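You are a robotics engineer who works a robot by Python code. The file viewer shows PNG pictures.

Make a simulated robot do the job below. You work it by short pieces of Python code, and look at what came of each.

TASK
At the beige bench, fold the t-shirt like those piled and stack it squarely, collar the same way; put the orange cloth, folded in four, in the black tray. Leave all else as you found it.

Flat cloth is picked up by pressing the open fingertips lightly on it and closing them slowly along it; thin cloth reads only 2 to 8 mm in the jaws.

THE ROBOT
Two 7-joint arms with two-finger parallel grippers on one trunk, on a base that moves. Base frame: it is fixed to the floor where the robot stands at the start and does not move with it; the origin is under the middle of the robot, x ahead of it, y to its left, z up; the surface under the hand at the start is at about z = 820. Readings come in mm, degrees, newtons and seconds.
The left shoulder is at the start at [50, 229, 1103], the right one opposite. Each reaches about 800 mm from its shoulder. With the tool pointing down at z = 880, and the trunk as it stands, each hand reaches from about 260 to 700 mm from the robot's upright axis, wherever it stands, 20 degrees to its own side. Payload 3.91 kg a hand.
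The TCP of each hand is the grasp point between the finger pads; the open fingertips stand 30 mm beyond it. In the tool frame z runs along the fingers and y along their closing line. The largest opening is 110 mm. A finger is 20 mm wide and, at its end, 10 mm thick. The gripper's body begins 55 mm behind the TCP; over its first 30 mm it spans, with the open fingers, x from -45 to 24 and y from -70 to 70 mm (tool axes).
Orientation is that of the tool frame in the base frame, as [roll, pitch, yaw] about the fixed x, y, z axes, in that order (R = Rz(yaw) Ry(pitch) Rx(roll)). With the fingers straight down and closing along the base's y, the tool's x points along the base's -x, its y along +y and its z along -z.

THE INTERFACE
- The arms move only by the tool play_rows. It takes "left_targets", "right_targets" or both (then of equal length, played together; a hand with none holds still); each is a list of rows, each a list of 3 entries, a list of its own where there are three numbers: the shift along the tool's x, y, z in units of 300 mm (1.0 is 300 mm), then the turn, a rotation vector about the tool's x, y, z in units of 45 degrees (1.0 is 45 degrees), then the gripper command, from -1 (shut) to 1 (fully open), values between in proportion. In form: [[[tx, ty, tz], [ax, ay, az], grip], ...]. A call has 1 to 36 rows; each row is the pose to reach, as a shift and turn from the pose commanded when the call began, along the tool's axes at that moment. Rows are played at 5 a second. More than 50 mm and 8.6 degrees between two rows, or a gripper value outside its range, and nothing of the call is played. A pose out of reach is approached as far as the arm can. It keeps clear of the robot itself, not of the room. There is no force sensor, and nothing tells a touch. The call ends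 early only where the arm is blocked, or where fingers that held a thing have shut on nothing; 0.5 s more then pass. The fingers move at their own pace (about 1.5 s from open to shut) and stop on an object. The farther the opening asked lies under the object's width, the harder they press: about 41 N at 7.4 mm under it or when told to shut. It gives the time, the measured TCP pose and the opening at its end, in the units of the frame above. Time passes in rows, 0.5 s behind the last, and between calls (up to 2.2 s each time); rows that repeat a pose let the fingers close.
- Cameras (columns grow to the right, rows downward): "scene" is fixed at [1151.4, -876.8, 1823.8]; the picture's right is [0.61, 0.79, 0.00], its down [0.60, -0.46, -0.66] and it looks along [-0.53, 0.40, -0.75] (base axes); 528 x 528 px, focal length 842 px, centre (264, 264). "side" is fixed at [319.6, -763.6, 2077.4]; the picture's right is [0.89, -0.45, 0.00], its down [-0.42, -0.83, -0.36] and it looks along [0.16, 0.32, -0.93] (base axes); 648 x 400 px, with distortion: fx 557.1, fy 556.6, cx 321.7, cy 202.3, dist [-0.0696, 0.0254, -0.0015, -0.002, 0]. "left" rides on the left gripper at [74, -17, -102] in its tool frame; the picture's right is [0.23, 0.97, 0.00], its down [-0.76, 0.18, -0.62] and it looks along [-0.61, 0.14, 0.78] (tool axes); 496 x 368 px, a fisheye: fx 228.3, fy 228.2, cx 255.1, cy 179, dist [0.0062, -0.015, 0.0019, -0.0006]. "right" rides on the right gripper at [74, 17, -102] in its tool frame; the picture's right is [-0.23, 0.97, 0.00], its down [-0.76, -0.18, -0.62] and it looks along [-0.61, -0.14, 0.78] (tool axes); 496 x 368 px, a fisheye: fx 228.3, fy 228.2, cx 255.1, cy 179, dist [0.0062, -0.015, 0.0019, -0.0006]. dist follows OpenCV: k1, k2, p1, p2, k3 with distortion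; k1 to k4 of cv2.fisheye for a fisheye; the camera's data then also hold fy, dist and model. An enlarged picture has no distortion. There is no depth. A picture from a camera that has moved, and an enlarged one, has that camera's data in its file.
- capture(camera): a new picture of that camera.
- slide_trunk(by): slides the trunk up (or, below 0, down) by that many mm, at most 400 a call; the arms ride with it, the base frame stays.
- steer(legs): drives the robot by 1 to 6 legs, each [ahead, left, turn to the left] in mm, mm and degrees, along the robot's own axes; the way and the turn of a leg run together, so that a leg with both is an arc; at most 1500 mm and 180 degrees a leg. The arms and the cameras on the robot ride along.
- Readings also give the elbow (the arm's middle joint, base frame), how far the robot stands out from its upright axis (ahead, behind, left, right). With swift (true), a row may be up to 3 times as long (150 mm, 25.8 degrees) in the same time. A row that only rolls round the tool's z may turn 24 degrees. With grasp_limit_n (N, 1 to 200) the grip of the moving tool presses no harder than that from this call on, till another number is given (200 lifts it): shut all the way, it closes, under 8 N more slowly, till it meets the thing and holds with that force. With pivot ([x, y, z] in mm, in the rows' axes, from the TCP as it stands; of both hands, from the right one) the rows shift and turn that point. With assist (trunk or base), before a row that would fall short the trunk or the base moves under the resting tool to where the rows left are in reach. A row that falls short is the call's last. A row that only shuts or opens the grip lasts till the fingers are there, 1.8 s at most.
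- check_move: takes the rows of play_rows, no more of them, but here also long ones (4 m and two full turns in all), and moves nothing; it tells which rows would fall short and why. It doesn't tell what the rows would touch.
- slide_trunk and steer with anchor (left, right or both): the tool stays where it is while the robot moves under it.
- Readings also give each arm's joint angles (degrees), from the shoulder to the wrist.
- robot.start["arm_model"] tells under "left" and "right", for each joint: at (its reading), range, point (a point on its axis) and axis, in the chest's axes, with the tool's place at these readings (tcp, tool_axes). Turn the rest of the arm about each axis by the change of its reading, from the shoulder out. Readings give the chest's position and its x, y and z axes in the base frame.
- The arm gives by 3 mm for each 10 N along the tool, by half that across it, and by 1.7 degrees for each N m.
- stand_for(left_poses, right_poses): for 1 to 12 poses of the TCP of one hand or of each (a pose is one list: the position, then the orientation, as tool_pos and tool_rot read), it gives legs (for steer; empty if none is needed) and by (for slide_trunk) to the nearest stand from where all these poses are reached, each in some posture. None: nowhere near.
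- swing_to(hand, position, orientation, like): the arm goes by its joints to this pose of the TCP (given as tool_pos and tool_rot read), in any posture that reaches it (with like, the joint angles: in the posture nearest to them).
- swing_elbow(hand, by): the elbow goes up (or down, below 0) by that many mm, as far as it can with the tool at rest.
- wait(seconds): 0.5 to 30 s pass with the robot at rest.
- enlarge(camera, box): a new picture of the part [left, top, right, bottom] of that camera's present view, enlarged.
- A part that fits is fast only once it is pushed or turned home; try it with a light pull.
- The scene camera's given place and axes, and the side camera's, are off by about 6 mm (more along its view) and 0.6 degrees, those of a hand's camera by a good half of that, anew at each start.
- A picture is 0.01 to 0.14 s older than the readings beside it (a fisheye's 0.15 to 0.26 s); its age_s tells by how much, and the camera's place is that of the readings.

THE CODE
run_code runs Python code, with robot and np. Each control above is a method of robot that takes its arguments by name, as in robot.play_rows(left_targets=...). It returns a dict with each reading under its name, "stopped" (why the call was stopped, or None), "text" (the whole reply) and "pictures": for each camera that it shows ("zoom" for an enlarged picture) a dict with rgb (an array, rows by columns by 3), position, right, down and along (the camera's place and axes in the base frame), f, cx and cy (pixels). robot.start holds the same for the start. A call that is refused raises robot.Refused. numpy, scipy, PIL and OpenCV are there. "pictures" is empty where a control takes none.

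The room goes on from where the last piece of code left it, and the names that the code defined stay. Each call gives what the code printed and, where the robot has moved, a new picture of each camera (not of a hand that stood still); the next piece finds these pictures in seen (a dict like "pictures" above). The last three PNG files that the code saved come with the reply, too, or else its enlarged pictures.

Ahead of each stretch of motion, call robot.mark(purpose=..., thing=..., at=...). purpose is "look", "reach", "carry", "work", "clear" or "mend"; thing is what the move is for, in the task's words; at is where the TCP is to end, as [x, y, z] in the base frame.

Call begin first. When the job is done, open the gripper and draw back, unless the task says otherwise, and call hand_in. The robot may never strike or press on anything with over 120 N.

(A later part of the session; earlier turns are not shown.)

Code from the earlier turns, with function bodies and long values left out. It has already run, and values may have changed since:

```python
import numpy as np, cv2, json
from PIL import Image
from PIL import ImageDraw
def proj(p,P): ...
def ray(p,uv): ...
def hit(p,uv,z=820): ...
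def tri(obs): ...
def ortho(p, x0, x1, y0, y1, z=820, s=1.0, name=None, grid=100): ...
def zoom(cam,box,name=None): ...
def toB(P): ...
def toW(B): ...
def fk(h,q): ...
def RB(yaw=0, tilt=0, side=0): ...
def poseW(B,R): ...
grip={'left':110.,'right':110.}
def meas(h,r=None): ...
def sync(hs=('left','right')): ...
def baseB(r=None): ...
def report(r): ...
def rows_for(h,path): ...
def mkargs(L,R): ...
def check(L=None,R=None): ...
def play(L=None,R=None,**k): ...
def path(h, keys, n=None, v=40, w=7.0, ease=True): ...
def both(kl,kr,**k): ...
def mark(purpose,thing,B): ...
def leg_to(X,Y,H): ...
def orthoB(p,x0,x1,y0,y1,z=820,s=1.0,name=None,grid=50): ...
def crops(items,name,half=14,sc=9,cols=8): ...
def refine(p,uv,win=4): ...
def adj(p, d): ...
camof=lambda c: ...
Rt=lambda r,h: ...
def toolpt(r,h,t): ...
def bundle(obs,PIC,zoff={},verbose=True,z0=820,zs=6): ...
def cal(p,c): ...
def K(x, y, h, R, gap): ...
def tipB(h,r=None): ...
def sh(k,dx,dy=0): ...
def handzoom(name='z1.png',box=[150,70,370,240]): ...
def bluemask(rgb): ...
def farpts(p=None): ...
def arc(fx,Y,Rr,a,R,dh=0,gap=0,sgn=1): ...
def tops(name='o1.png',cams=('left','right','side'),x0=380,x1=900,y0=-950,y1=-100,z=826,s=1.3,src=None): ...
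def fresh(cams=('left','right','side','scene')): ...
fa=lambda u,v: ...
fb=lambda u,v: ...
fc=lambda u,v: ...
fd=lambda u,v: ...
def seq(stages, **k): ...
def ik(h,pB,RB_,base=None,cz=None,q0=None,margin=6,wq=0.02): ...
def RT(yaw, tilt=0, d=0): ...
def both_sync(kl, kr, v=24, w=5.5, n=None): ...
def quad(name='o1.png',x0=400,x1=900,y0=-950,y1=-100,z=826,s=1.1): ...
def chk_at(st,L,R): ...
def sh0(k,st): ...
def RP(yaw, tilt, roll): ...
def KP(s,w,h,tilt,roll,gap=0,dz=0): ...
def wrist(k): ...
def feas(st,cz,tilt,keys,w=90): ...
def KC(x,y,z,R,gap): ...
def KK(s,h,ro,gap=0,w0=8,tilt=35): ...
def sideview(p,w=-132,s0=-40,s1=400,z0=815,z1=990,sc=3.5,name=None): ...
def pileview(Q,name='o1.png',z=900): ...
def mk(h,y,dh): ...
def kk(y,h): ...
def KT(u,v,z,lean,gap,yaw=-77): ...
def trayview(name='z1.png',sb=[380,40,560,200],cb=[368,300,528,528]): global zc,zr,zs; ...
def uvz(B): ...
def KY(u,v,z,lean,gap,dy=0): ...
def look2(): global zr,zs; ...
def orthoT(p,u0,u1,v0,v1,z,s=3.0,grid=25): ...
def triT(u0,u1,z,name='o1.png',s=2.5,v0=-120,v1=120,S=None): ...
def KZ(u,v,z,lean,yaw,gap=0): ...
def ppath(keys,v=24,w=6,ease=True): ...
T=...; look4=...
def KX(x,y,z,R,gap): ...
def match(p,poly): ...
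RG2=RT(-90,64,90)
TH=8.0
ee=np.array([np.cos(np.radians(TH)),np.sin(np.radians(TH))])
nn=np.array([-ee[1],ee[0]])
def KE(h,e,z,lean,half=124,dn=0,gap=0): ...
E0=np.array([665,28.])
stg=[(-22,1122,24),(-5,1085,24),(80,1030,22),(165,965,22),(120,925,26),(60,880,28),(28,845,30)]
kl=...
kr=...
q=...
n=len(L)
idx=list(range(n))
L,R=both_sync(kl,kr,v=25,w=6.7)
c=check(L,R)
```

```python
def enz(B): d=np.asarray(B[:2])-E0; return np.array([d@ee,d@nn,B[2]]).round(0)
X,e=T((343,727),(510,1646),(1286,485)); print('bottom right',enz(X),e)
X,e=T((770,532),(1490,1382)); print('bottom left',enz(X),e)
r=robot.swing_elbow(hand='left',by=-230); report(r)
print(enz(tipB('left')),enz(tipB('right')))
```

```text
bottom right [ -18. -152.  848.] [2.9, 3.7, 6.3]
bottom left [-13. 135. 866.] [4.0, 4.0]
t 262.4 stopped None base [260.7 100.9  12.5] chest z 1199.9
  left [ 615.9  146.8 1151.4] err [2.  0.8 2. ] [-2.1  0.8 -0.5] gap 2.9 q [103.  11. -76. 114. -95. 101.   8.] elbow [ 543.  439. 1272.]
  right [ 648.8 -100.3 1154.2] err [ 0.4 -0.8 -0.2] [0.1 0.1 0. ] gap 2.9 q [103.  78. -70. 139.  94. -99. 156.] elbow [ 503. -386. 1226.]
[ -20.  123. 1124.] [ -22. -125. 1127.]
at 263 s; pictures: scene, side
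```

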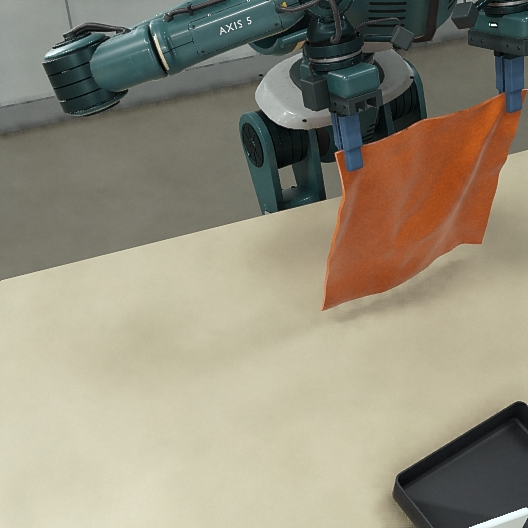

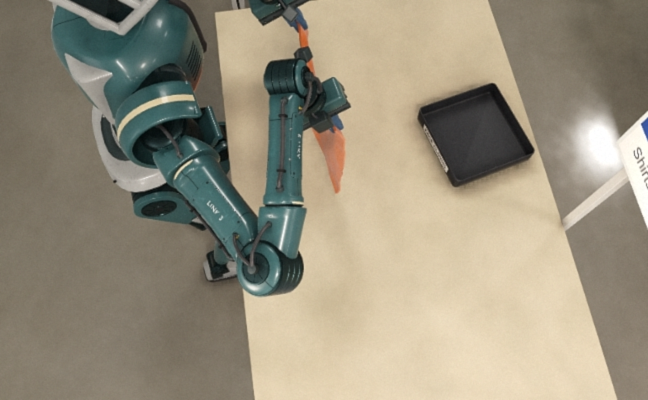

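```python
sync(('left',)); grip['left']=0
stg=[(-12,1092,23),(28,1072,22),(90,1028,20),(150,975,18),(184,932,18),(160,912,21),(105,890,25),(52,858,28)]
L,R=both_sync([KE('left',*s_) for s_ in stg],[KE('right',*s_) for s_ in stg],v=21,w=5); print(len(L))
c=check(L,R)
def orthoE(p,z,e0=-50,e1=230,n0=-200,n1=200,s=2.2,grid=25):
    us=e1-(np.arange(int((e1-e0)*s))+.5)/s; vs=n1-(np.arange(int((n1-n0)*s))+.5)/s
    U,V=np.meshgrid(us,vs,indexing='ij'); XY=E0+U[...,None]*ee+V[...,None]*nn
    uv=proj(p,toW(np.concatenate([XY,np.full_like(U,z)[...,None]],-1))).astype(np.float32)-0.5
    im=Image.fromarray(cv2.remap(p['rgb'],uv[...,0],uv[...,1],cv2.INTER_CUBIC)); d=ImageDraw.Draw(im,'RGBA')
    for x in range(int(np.ceil(e0/grid))*grid,int(e1),grid): d.line([(0,(e1-x)*s),(im.width,(e1-x)*s)],fill=(255,255,255,50)); d.text((2,(e1-x)*s),str(x),fill=(255,0,0))
    for y in range(int(np.ceil(n0/grid))*grid,int(n1),grid): d.line([((n1-y)*s,0),((n1-y)*s,im.height)],fill=(255,255,255,50)); d.text(((n1-y)*s,2),str(y),fill=(255,0,0))
    return im
def quadE(z=823,name='o1.png',**k):
    Q=dict(side=zoom('side',[270,60,430,230]),scene=zoom('scene',[270,230,528,450]),left=robot.capture(camera='left')['pictures']['left'],right=robot.capture(camera='right')['pictures']['right'])
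    Q['left']=zoom('left',[0,0,496,368]); Q['right']=zoom('right',[0,0,496,368])
    ims=[orthoE(cal(Q[c],c),z,**k) for c in('side','scene','left','right')]
    W=Image.new('RGB',(ims[0].width*2,ims[0].height*2))
    for i,m in enumerate(ims): W.paste(m,((i%2)*m.width,(i//2)*m.height))
    W.save(name); return Q
if 'every row' in c['text']:
    mark('work','orange cloth',L[-1][0]); r=play(L,R); Q=quadE(); Image.fromarray(Q['scene']['rgb']).resize((1056,1056),Image.LANCZOS).save('s1.png')
```

```text
27
every row is in reach
t 269.0 stopped None base [260.7 100.9  12.5] chest z 1199.3
  left [683.9 155.5 884. ] err [-1.4 -0.6 -0.5] [0.  0.5 0.2] gap 2.9 q [  79.    9. -106.  102. -133.   78.    9.] elbow [ 548.  428. 1136.]
  right [720.  -90.3 889.6] err [ 0.2 -0.8  0.1] [ 0.2  0.  -0. ] gap 2.9 q [ 66.  71. -94. 127.  39. -63. 164.] elbow [ 525. -369. 1150.]
at 269 s; pictures: scene, right, left, side, o1.png, s1.png
```

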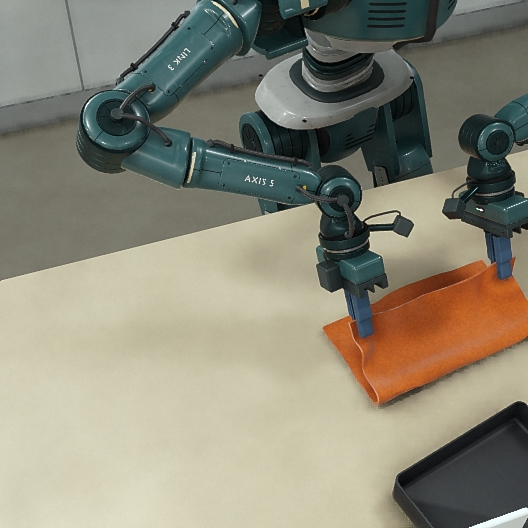

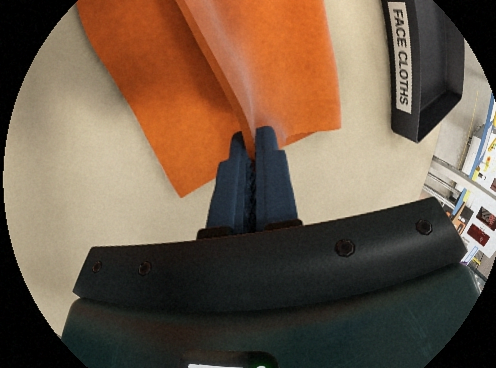

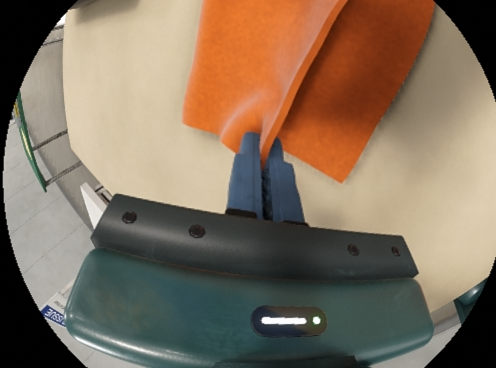

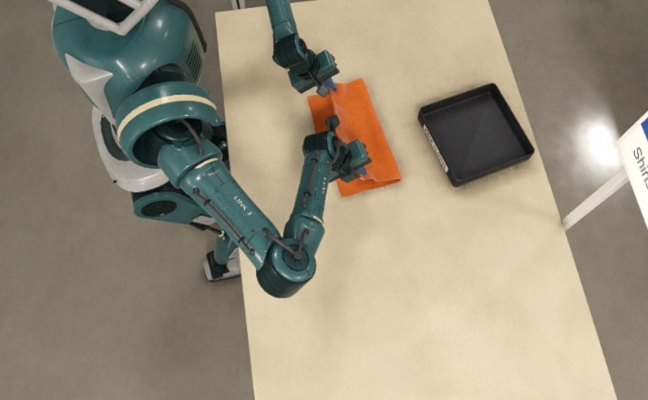

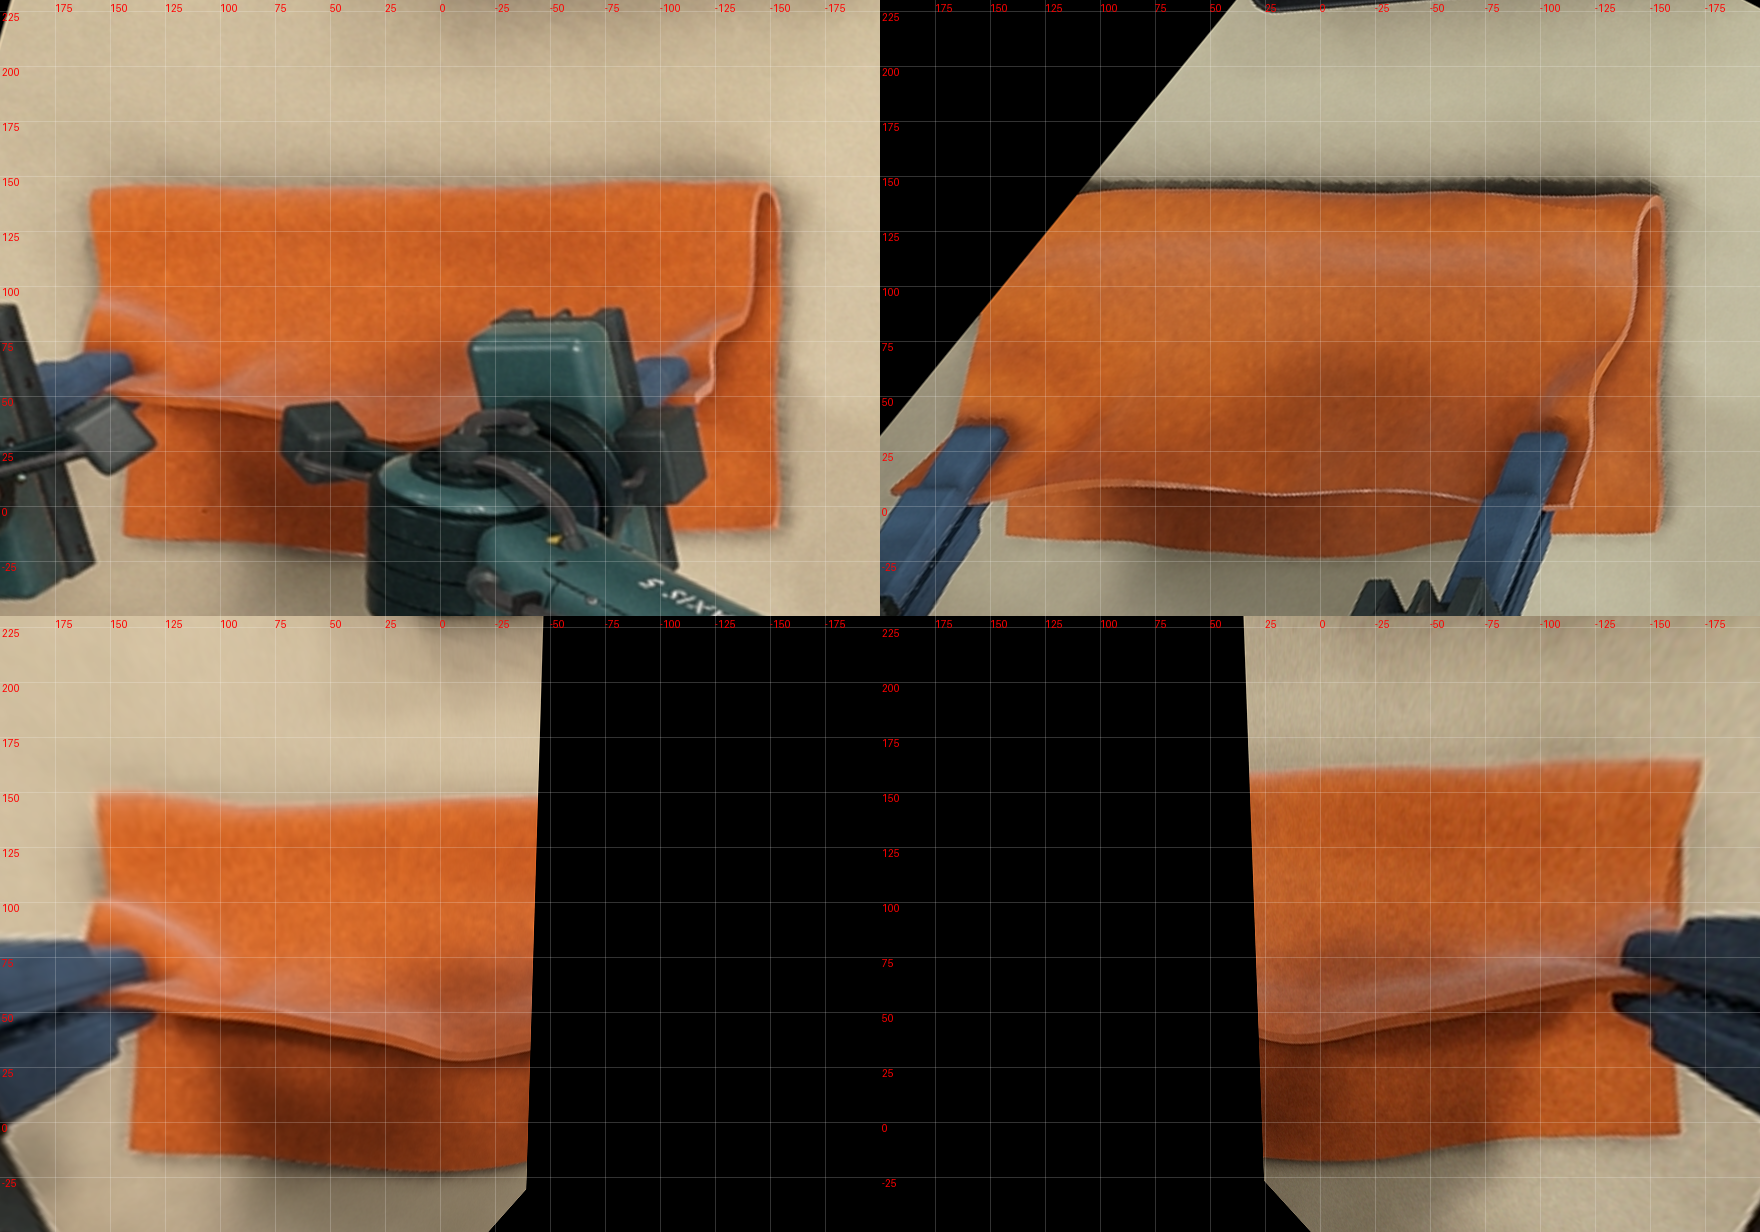

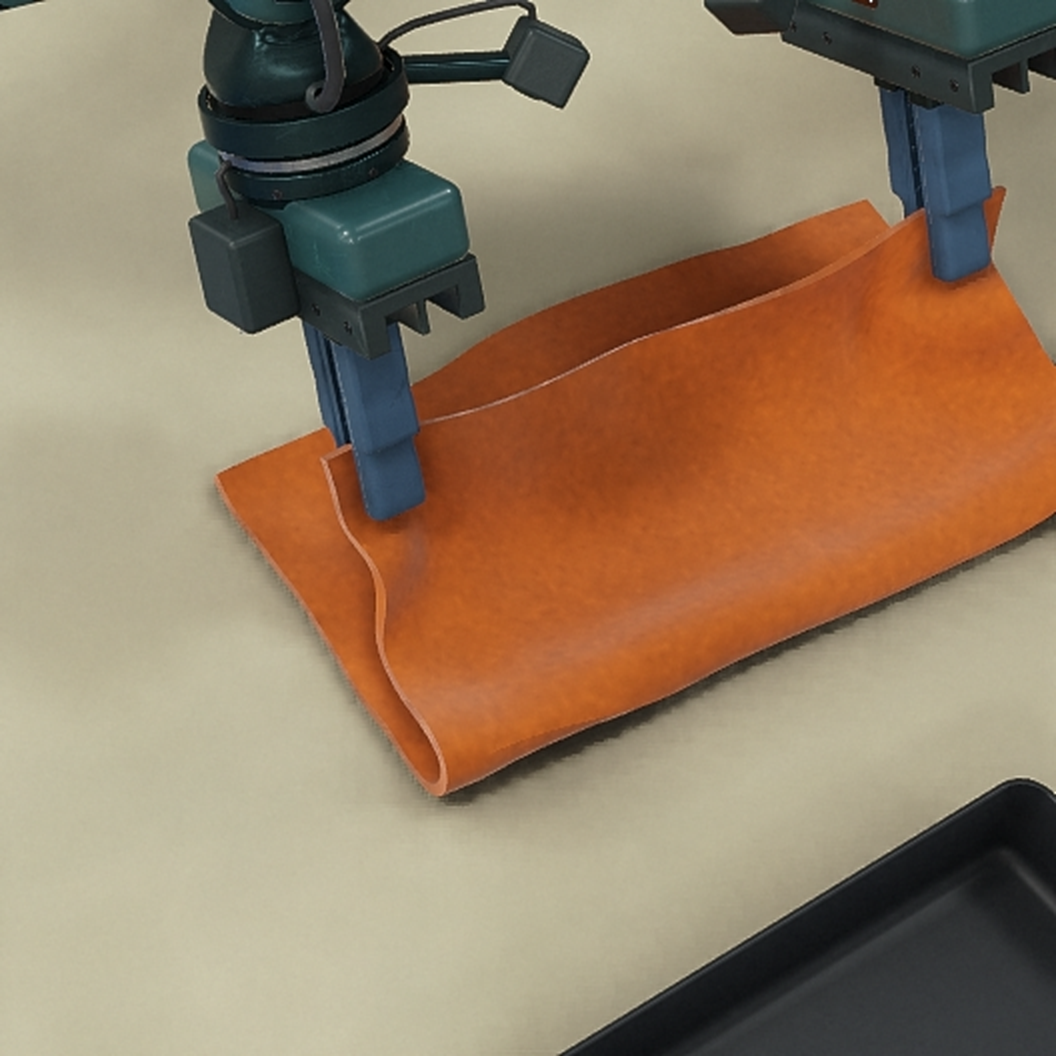

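```python
def KF(h,e,z,lean,gap=0): return KE(h,e,z,lean,half=126 if h=='left' else 129,gap=gap)
st2=[(32,846,29),(13,838,30)]
L,R=both_sync([KF('left',*s_) for s_ in st2],[KF('right',*s_) for s_ in st2],v=13,w=5); print(len(L))
c=check(L,R)
if 'every row' in c['text']:
    r=play(L,R); Q=quadE(); Image.fromarray(Q['scene']['rgb']).resize((1056,1056),Image.LANCZOS).save('s1.png')
```

```text
5
every row is in reach
t 270.5 stopped None base [260.7 100.9  12.5] chest z 1199.3
  left [644.8 152.2 863.2] err [-0.7 -0.3 -0.8] [0.  0.4 0.2] gap 2.9 q [  76.    8. -110.  108. -140.   81.   17.] elbow [ 544.  425. 1118.]
  right [ 680.7 -100.5  869.5] err [-0.3 -0.4  0.5] [-0.1  0.2 -0.1] gap 2.9 q [ 59.  75. -96. 133.  27. -62. 172.] elbow [ 506. -380. 1146.]
at 270 s; pictures: scene, right, left, side, o1.png, s1.png
```

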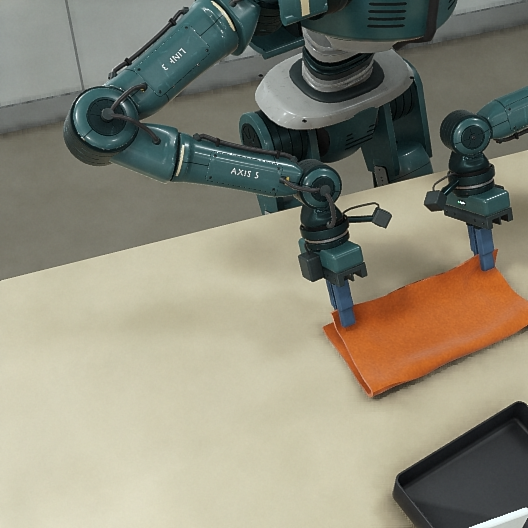

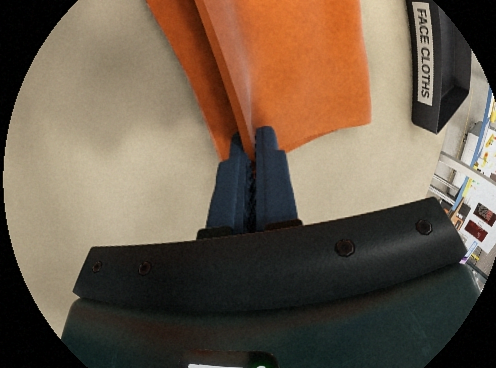

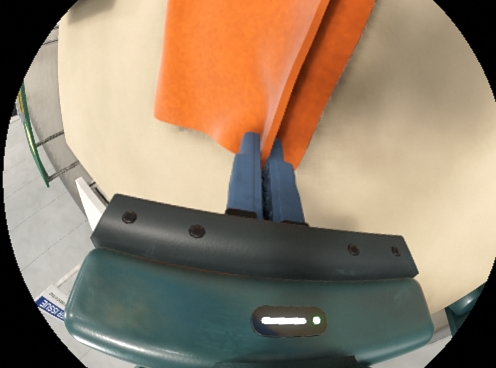

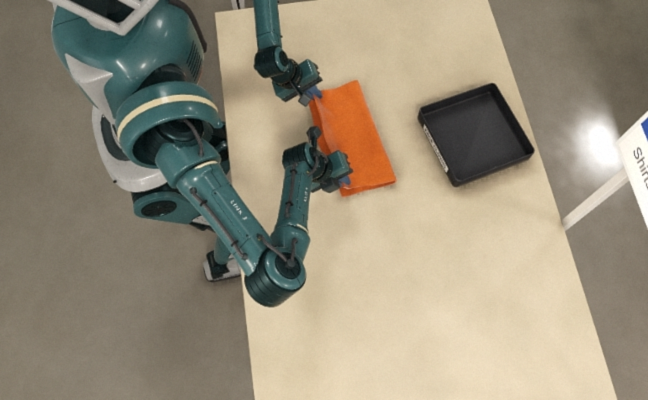

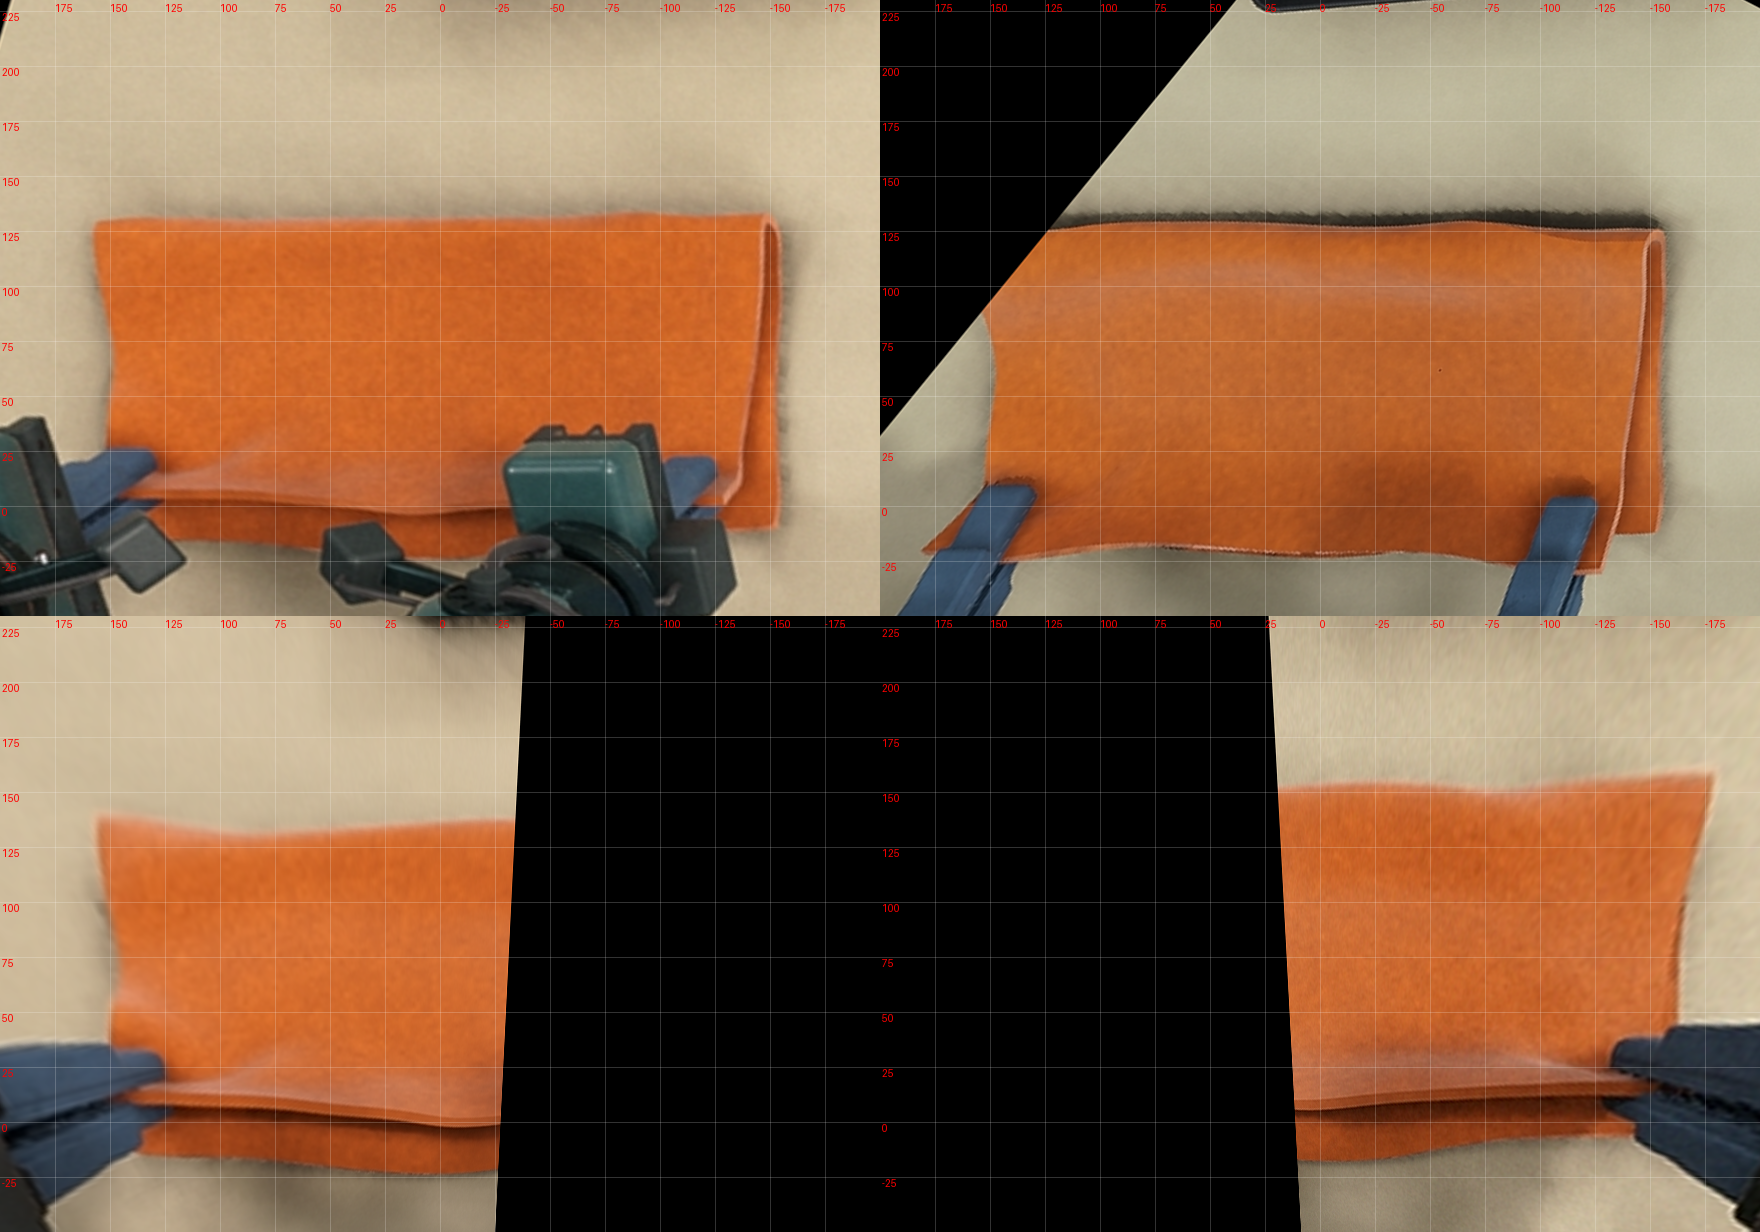

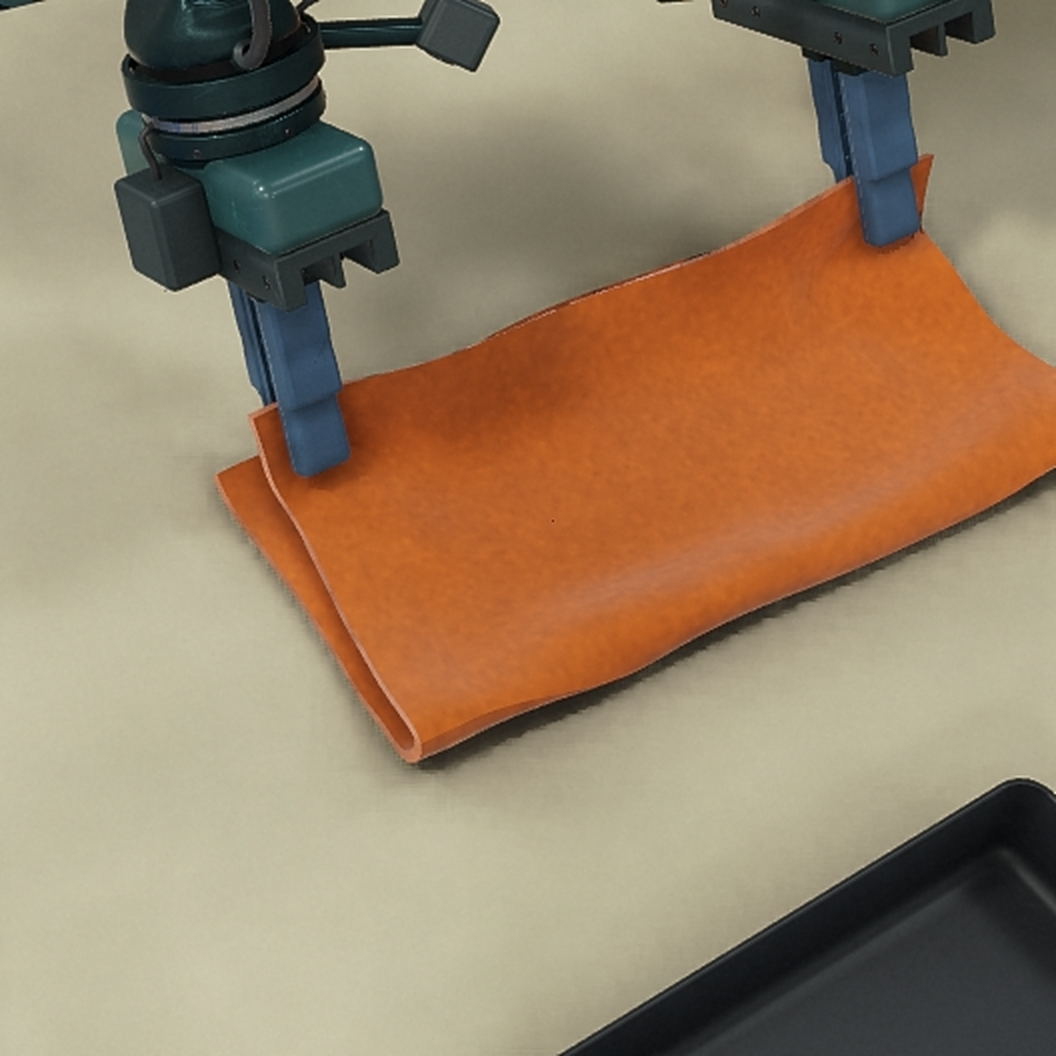

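```python
def KN(e,n,z,R,gap): p=E0+e*ee+n*nn; return KX(p[0],p[1],z,R,gap)
kl=[KF('left',10,839,30,18),KF('left',-8,848,27,20),KF('left',-22,872,22,24),KN(-5,200,925,RT(98,10,8),40),KN(40,290,955,RB(100),50)]
kr=[KF('right',10,839,29,18),KF('right',-8,848,25,20),KN(-20,-129,880,RT(-76,16,8),24),KN(10,-124,905,RT(-36,6,8),44),KN(58,-116,880,RB(8),56)]
L,R=both_sync(kl[1:],kr[1:],v=20,w=6.5)
L=[kl[0],kl[0]]+[(k[0],k[1],max(k[2],18)) for k in L]; R=[kr[0],kr[0]]+[(k[0],k[1],max(k[2],18)) for k in R]; print(len(L))
c=check(L,R)
if 'every row' in c['text']:
    mark('clear','orange cloth',R[-1][0]); r=play(L,R); Q=quadE(825); Image.fromarray(Q['scene']['rgb']).resize((1056,1056),Image.LANCZOS).save('s1.png')
```

```text
23
every row is in reach
t 275.6 stopped None base [260.7 100.9  12.5] chest z 1199.2
  left [662.6 321.  984.4] err [-1.6  0.2 -0.6] [-0.1  0.2  0.2] gap 50.1 q [ 88.  36. -92. 104. -92.  88. -25.] elbow [ 477.  556. 1188.]
  right [738.7 -79.5 909.6] err [ 0.1 -0.7 -0.4] [ 0.1 -0.1  0. ] gap 54.3 q [ 79.  60. -94. 107.  80. -78.  53.] elbow [ 580. -326. 1164.]
at 276 s; pictures: scene, right, left, side, o1.png, s1.png
```

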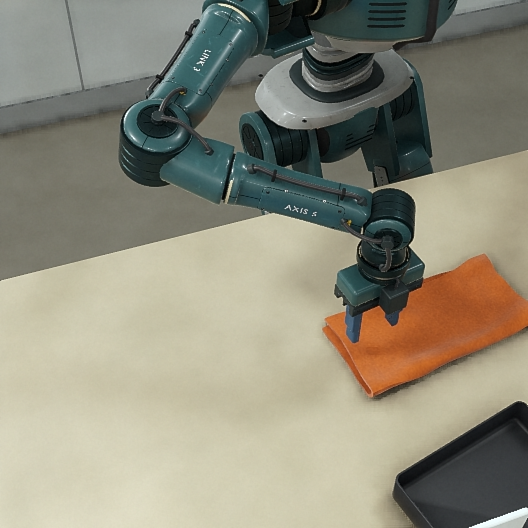

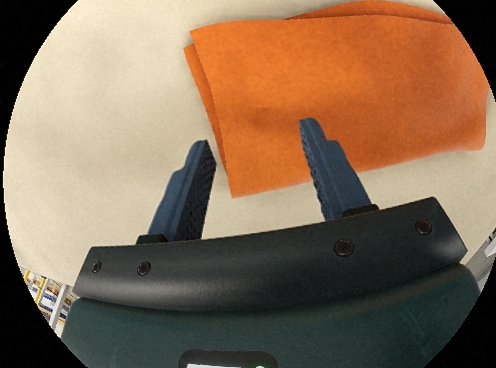

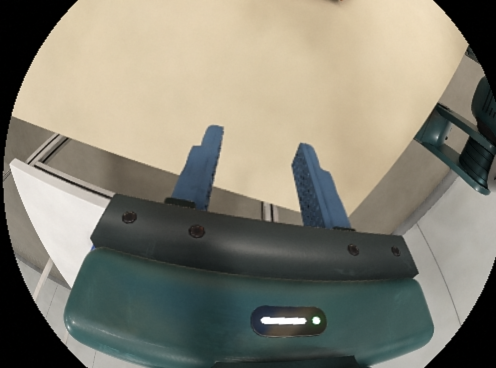

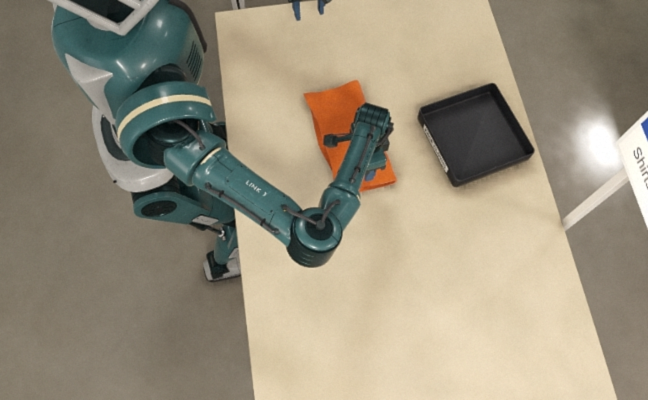

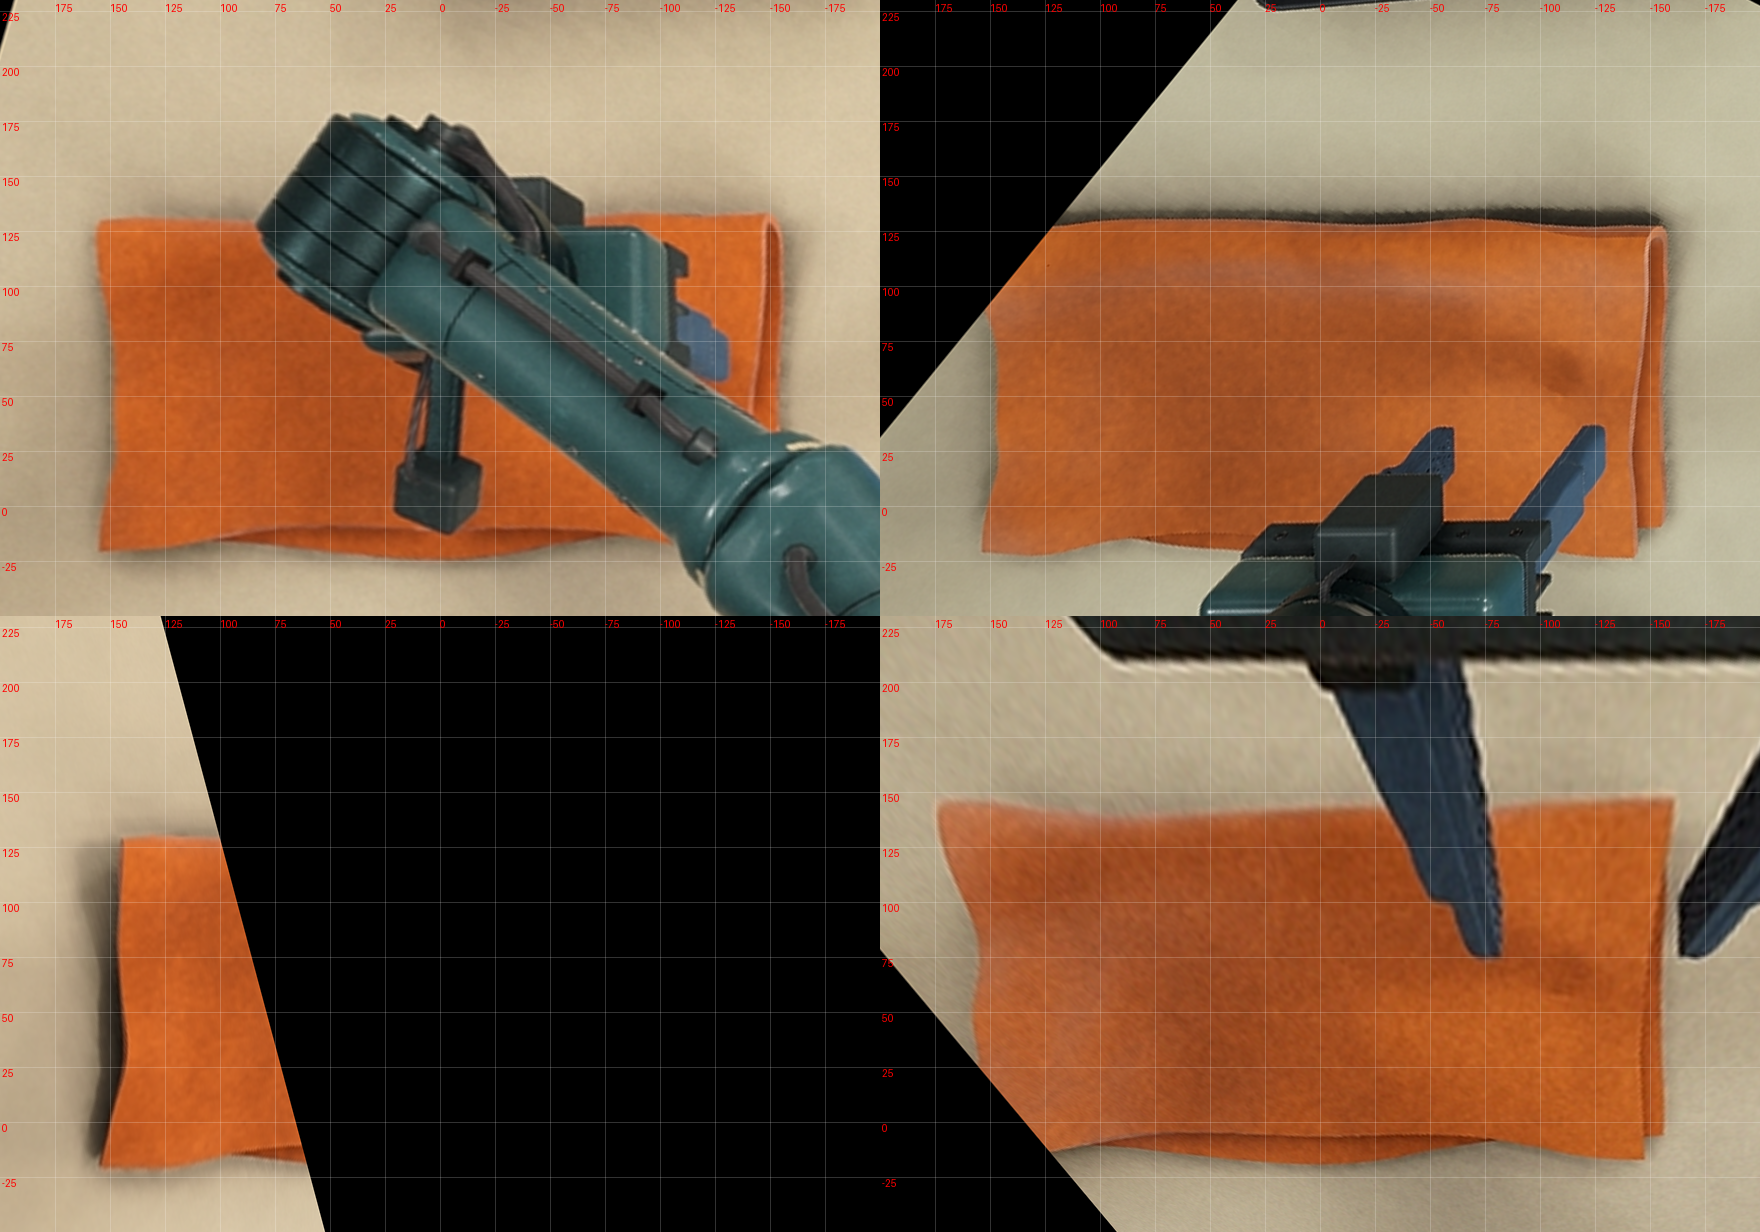

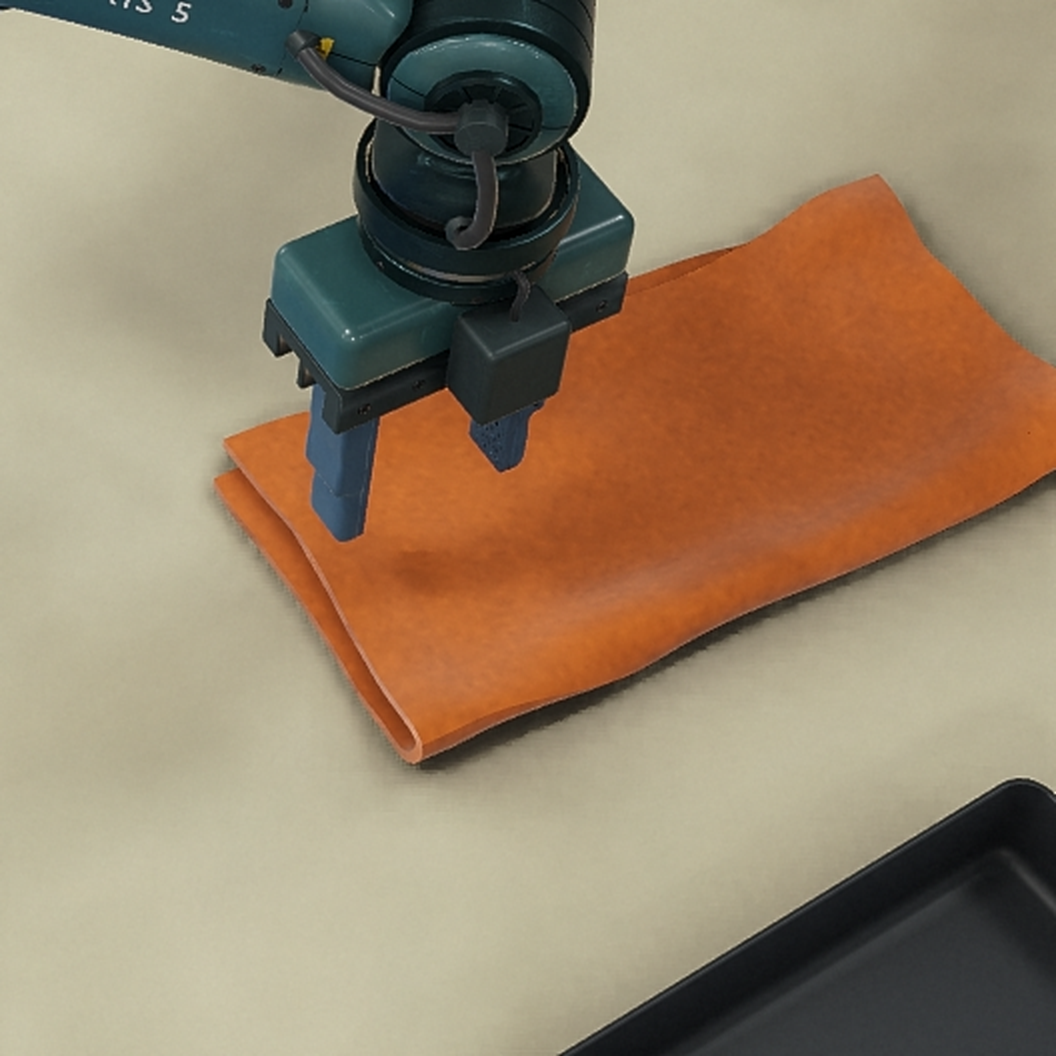

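```python
R8=RB(8)
P=path('right',[KN(57,-111,846,R8,58),KN(57,-110,834,R8,58)],v=20)+[KN(57,-110,829.5,R8,58),KN(57,-110,826.5,R8,58)]
c=check(None,P)
if 'every row' in c['text']:
    mark('reach','orange cloth',P[-1][0]); r=play(None,P); print(enz(tipB('right')),tipB('right'))
    z=zoom('scene',[310,290,430,410]); Image.fromarray(z['rgb']).resize((1056,1056),Image.LANCZOS).save('s1.png')
    Image.fromarray(zoom('right',[130,20,370,260])['rgb']).resize((992,992),Image.LANCZOS).save('s2.png')
```

```text
every row is in reach
t 276.7 stopped None base [260.7 100.9  12.5] chest z 1199.3
  left [662.1 320.9 984.6] err [-2.1  0.2 -0.4] [-0.   0.1  0.1] gap 50.1 q [ 88.  36. -92. 104. -92.  88. -24.] elbow [ 477.  556. 1188.]
  right [737.1 -73.6 860.5] err [ 0.3 -0.6  4. ] [ 0.1 -0.2 -0.1] gap 57.3 q [ 73.  57. -96. 104.  76. -73.  54.] elbow [ 585. -316. 1143.]
[  57. -111.  831.] [737.2 -73.5 830.5]
at 277 s; pictures: scene, right, side, s1.png, s2.png
```

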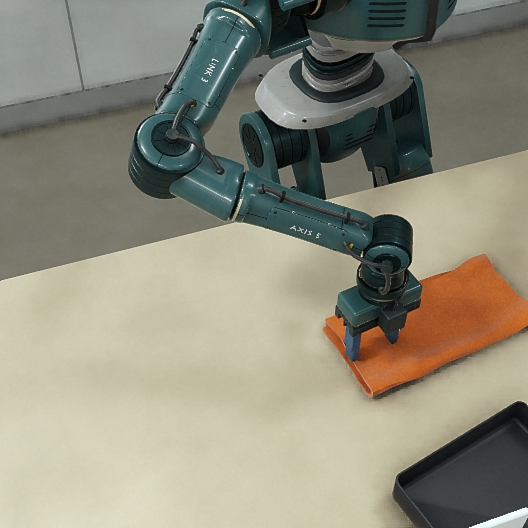

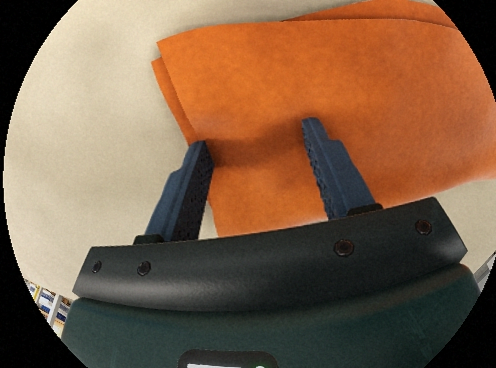

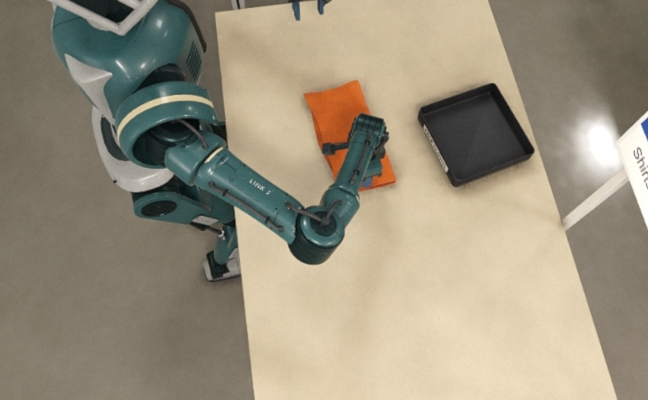

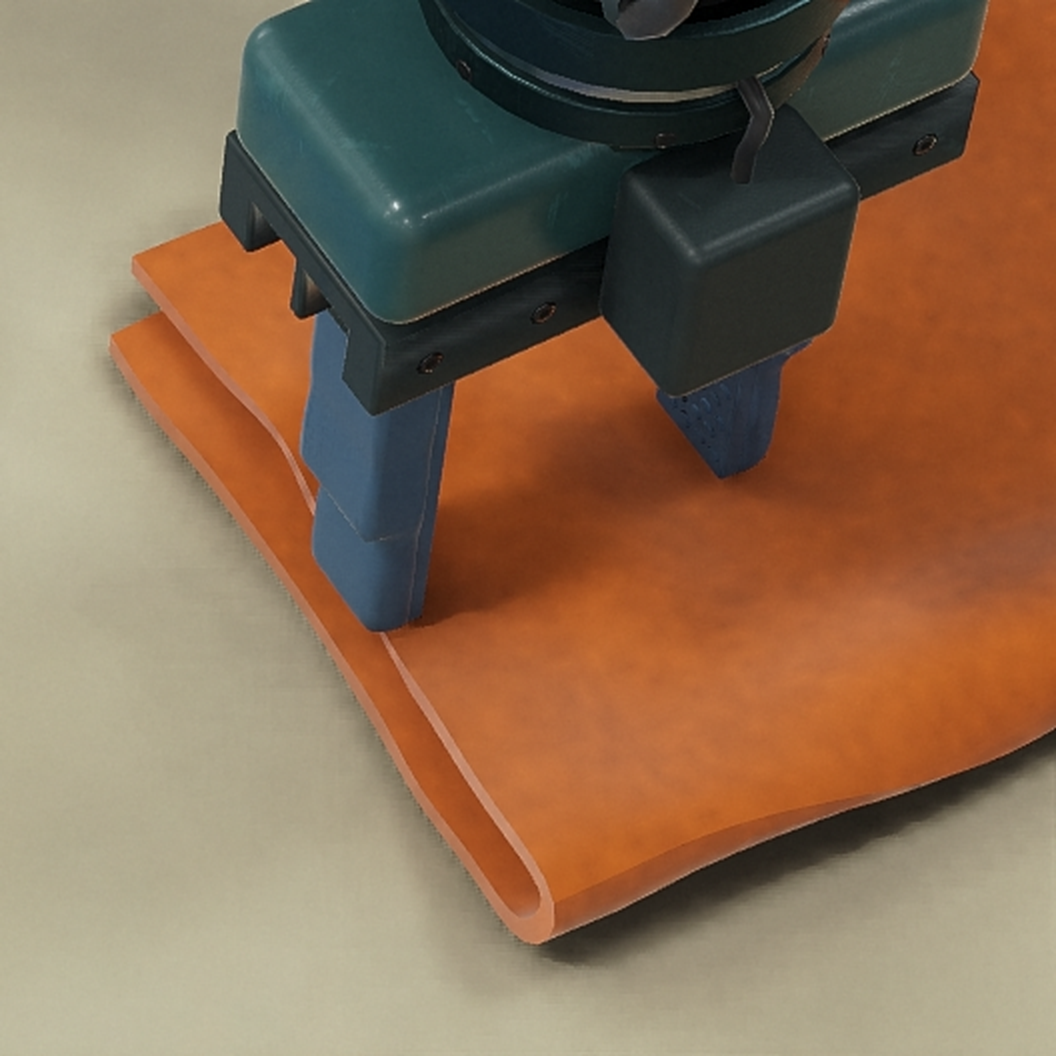

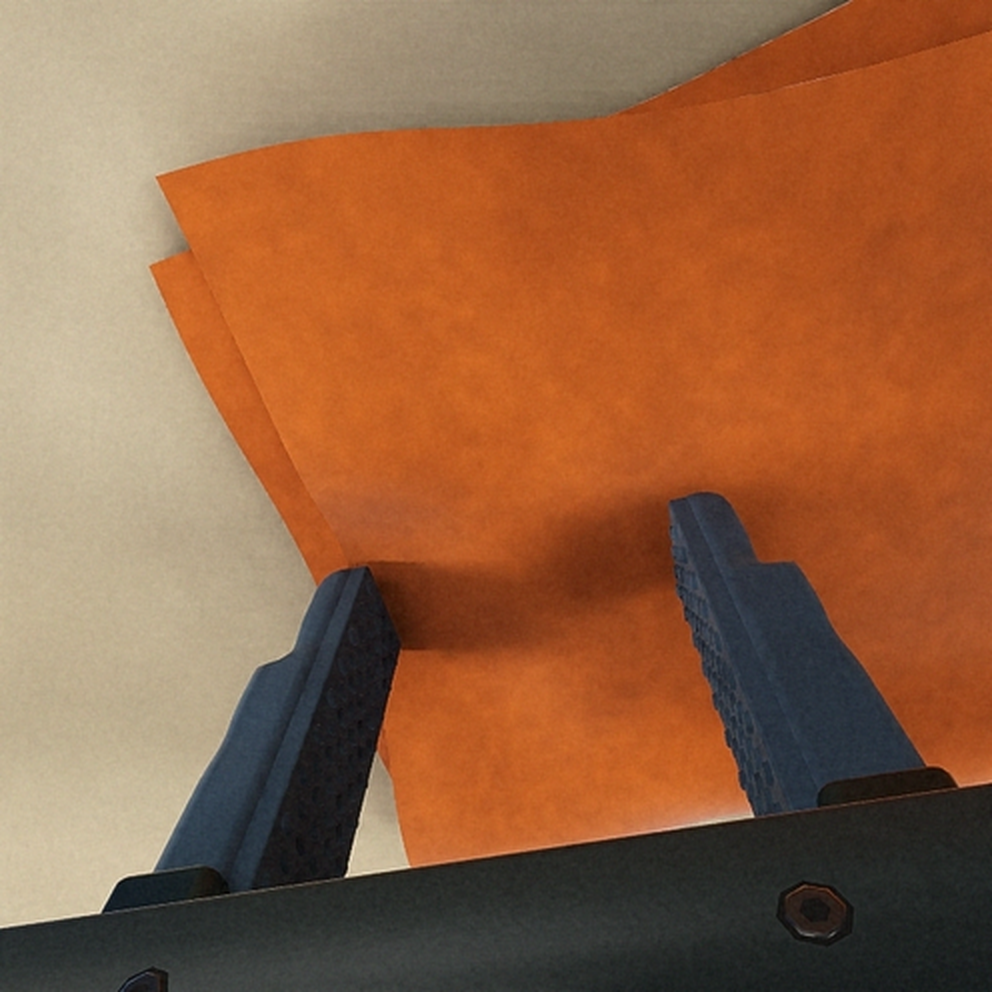

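```python
P=[KN(57,-110+(58-max(g,10))/2,827,R8,g) for g in(52,46,40,34,28,22,16,10)]+[KN(57,-86,828,R8,0)]
mark('work','orange cloth',KN(57,69,858,R8,0)[0]); r=play(None,P); print(enz(tipB('right')))
Q=quadE(825); Image.fromarray(zoom('scene',[320,280,450,410])['rgb']).resize((1056,1056),Image.LANCZOS).save('s1.png')
```

```text
t 279.2 stopped None base [260.7 100.9  12.5] chest z 1198.3
  left [662.4 320.8 984.5] err [-1.9  0.1 -0.5] [-0.   0.1  0.1] gap 50.1 q [ 88.  36. -92. 104. -92.  88. -24.] elbow [ 477.  556. 1187.]
  right [734.4 -50.  860.8] err [ 0.9 -0.8  2.8] [ 0.  -0.3  0. ] gap 8.8 q [ 75.  54. -98. 104.  76. -73.  58.] elbow [ 598. -301. 1143.]
[ 58. -87. 831.]
at 279 s; pictures: scene, right, side, o1.png, s1.png
```

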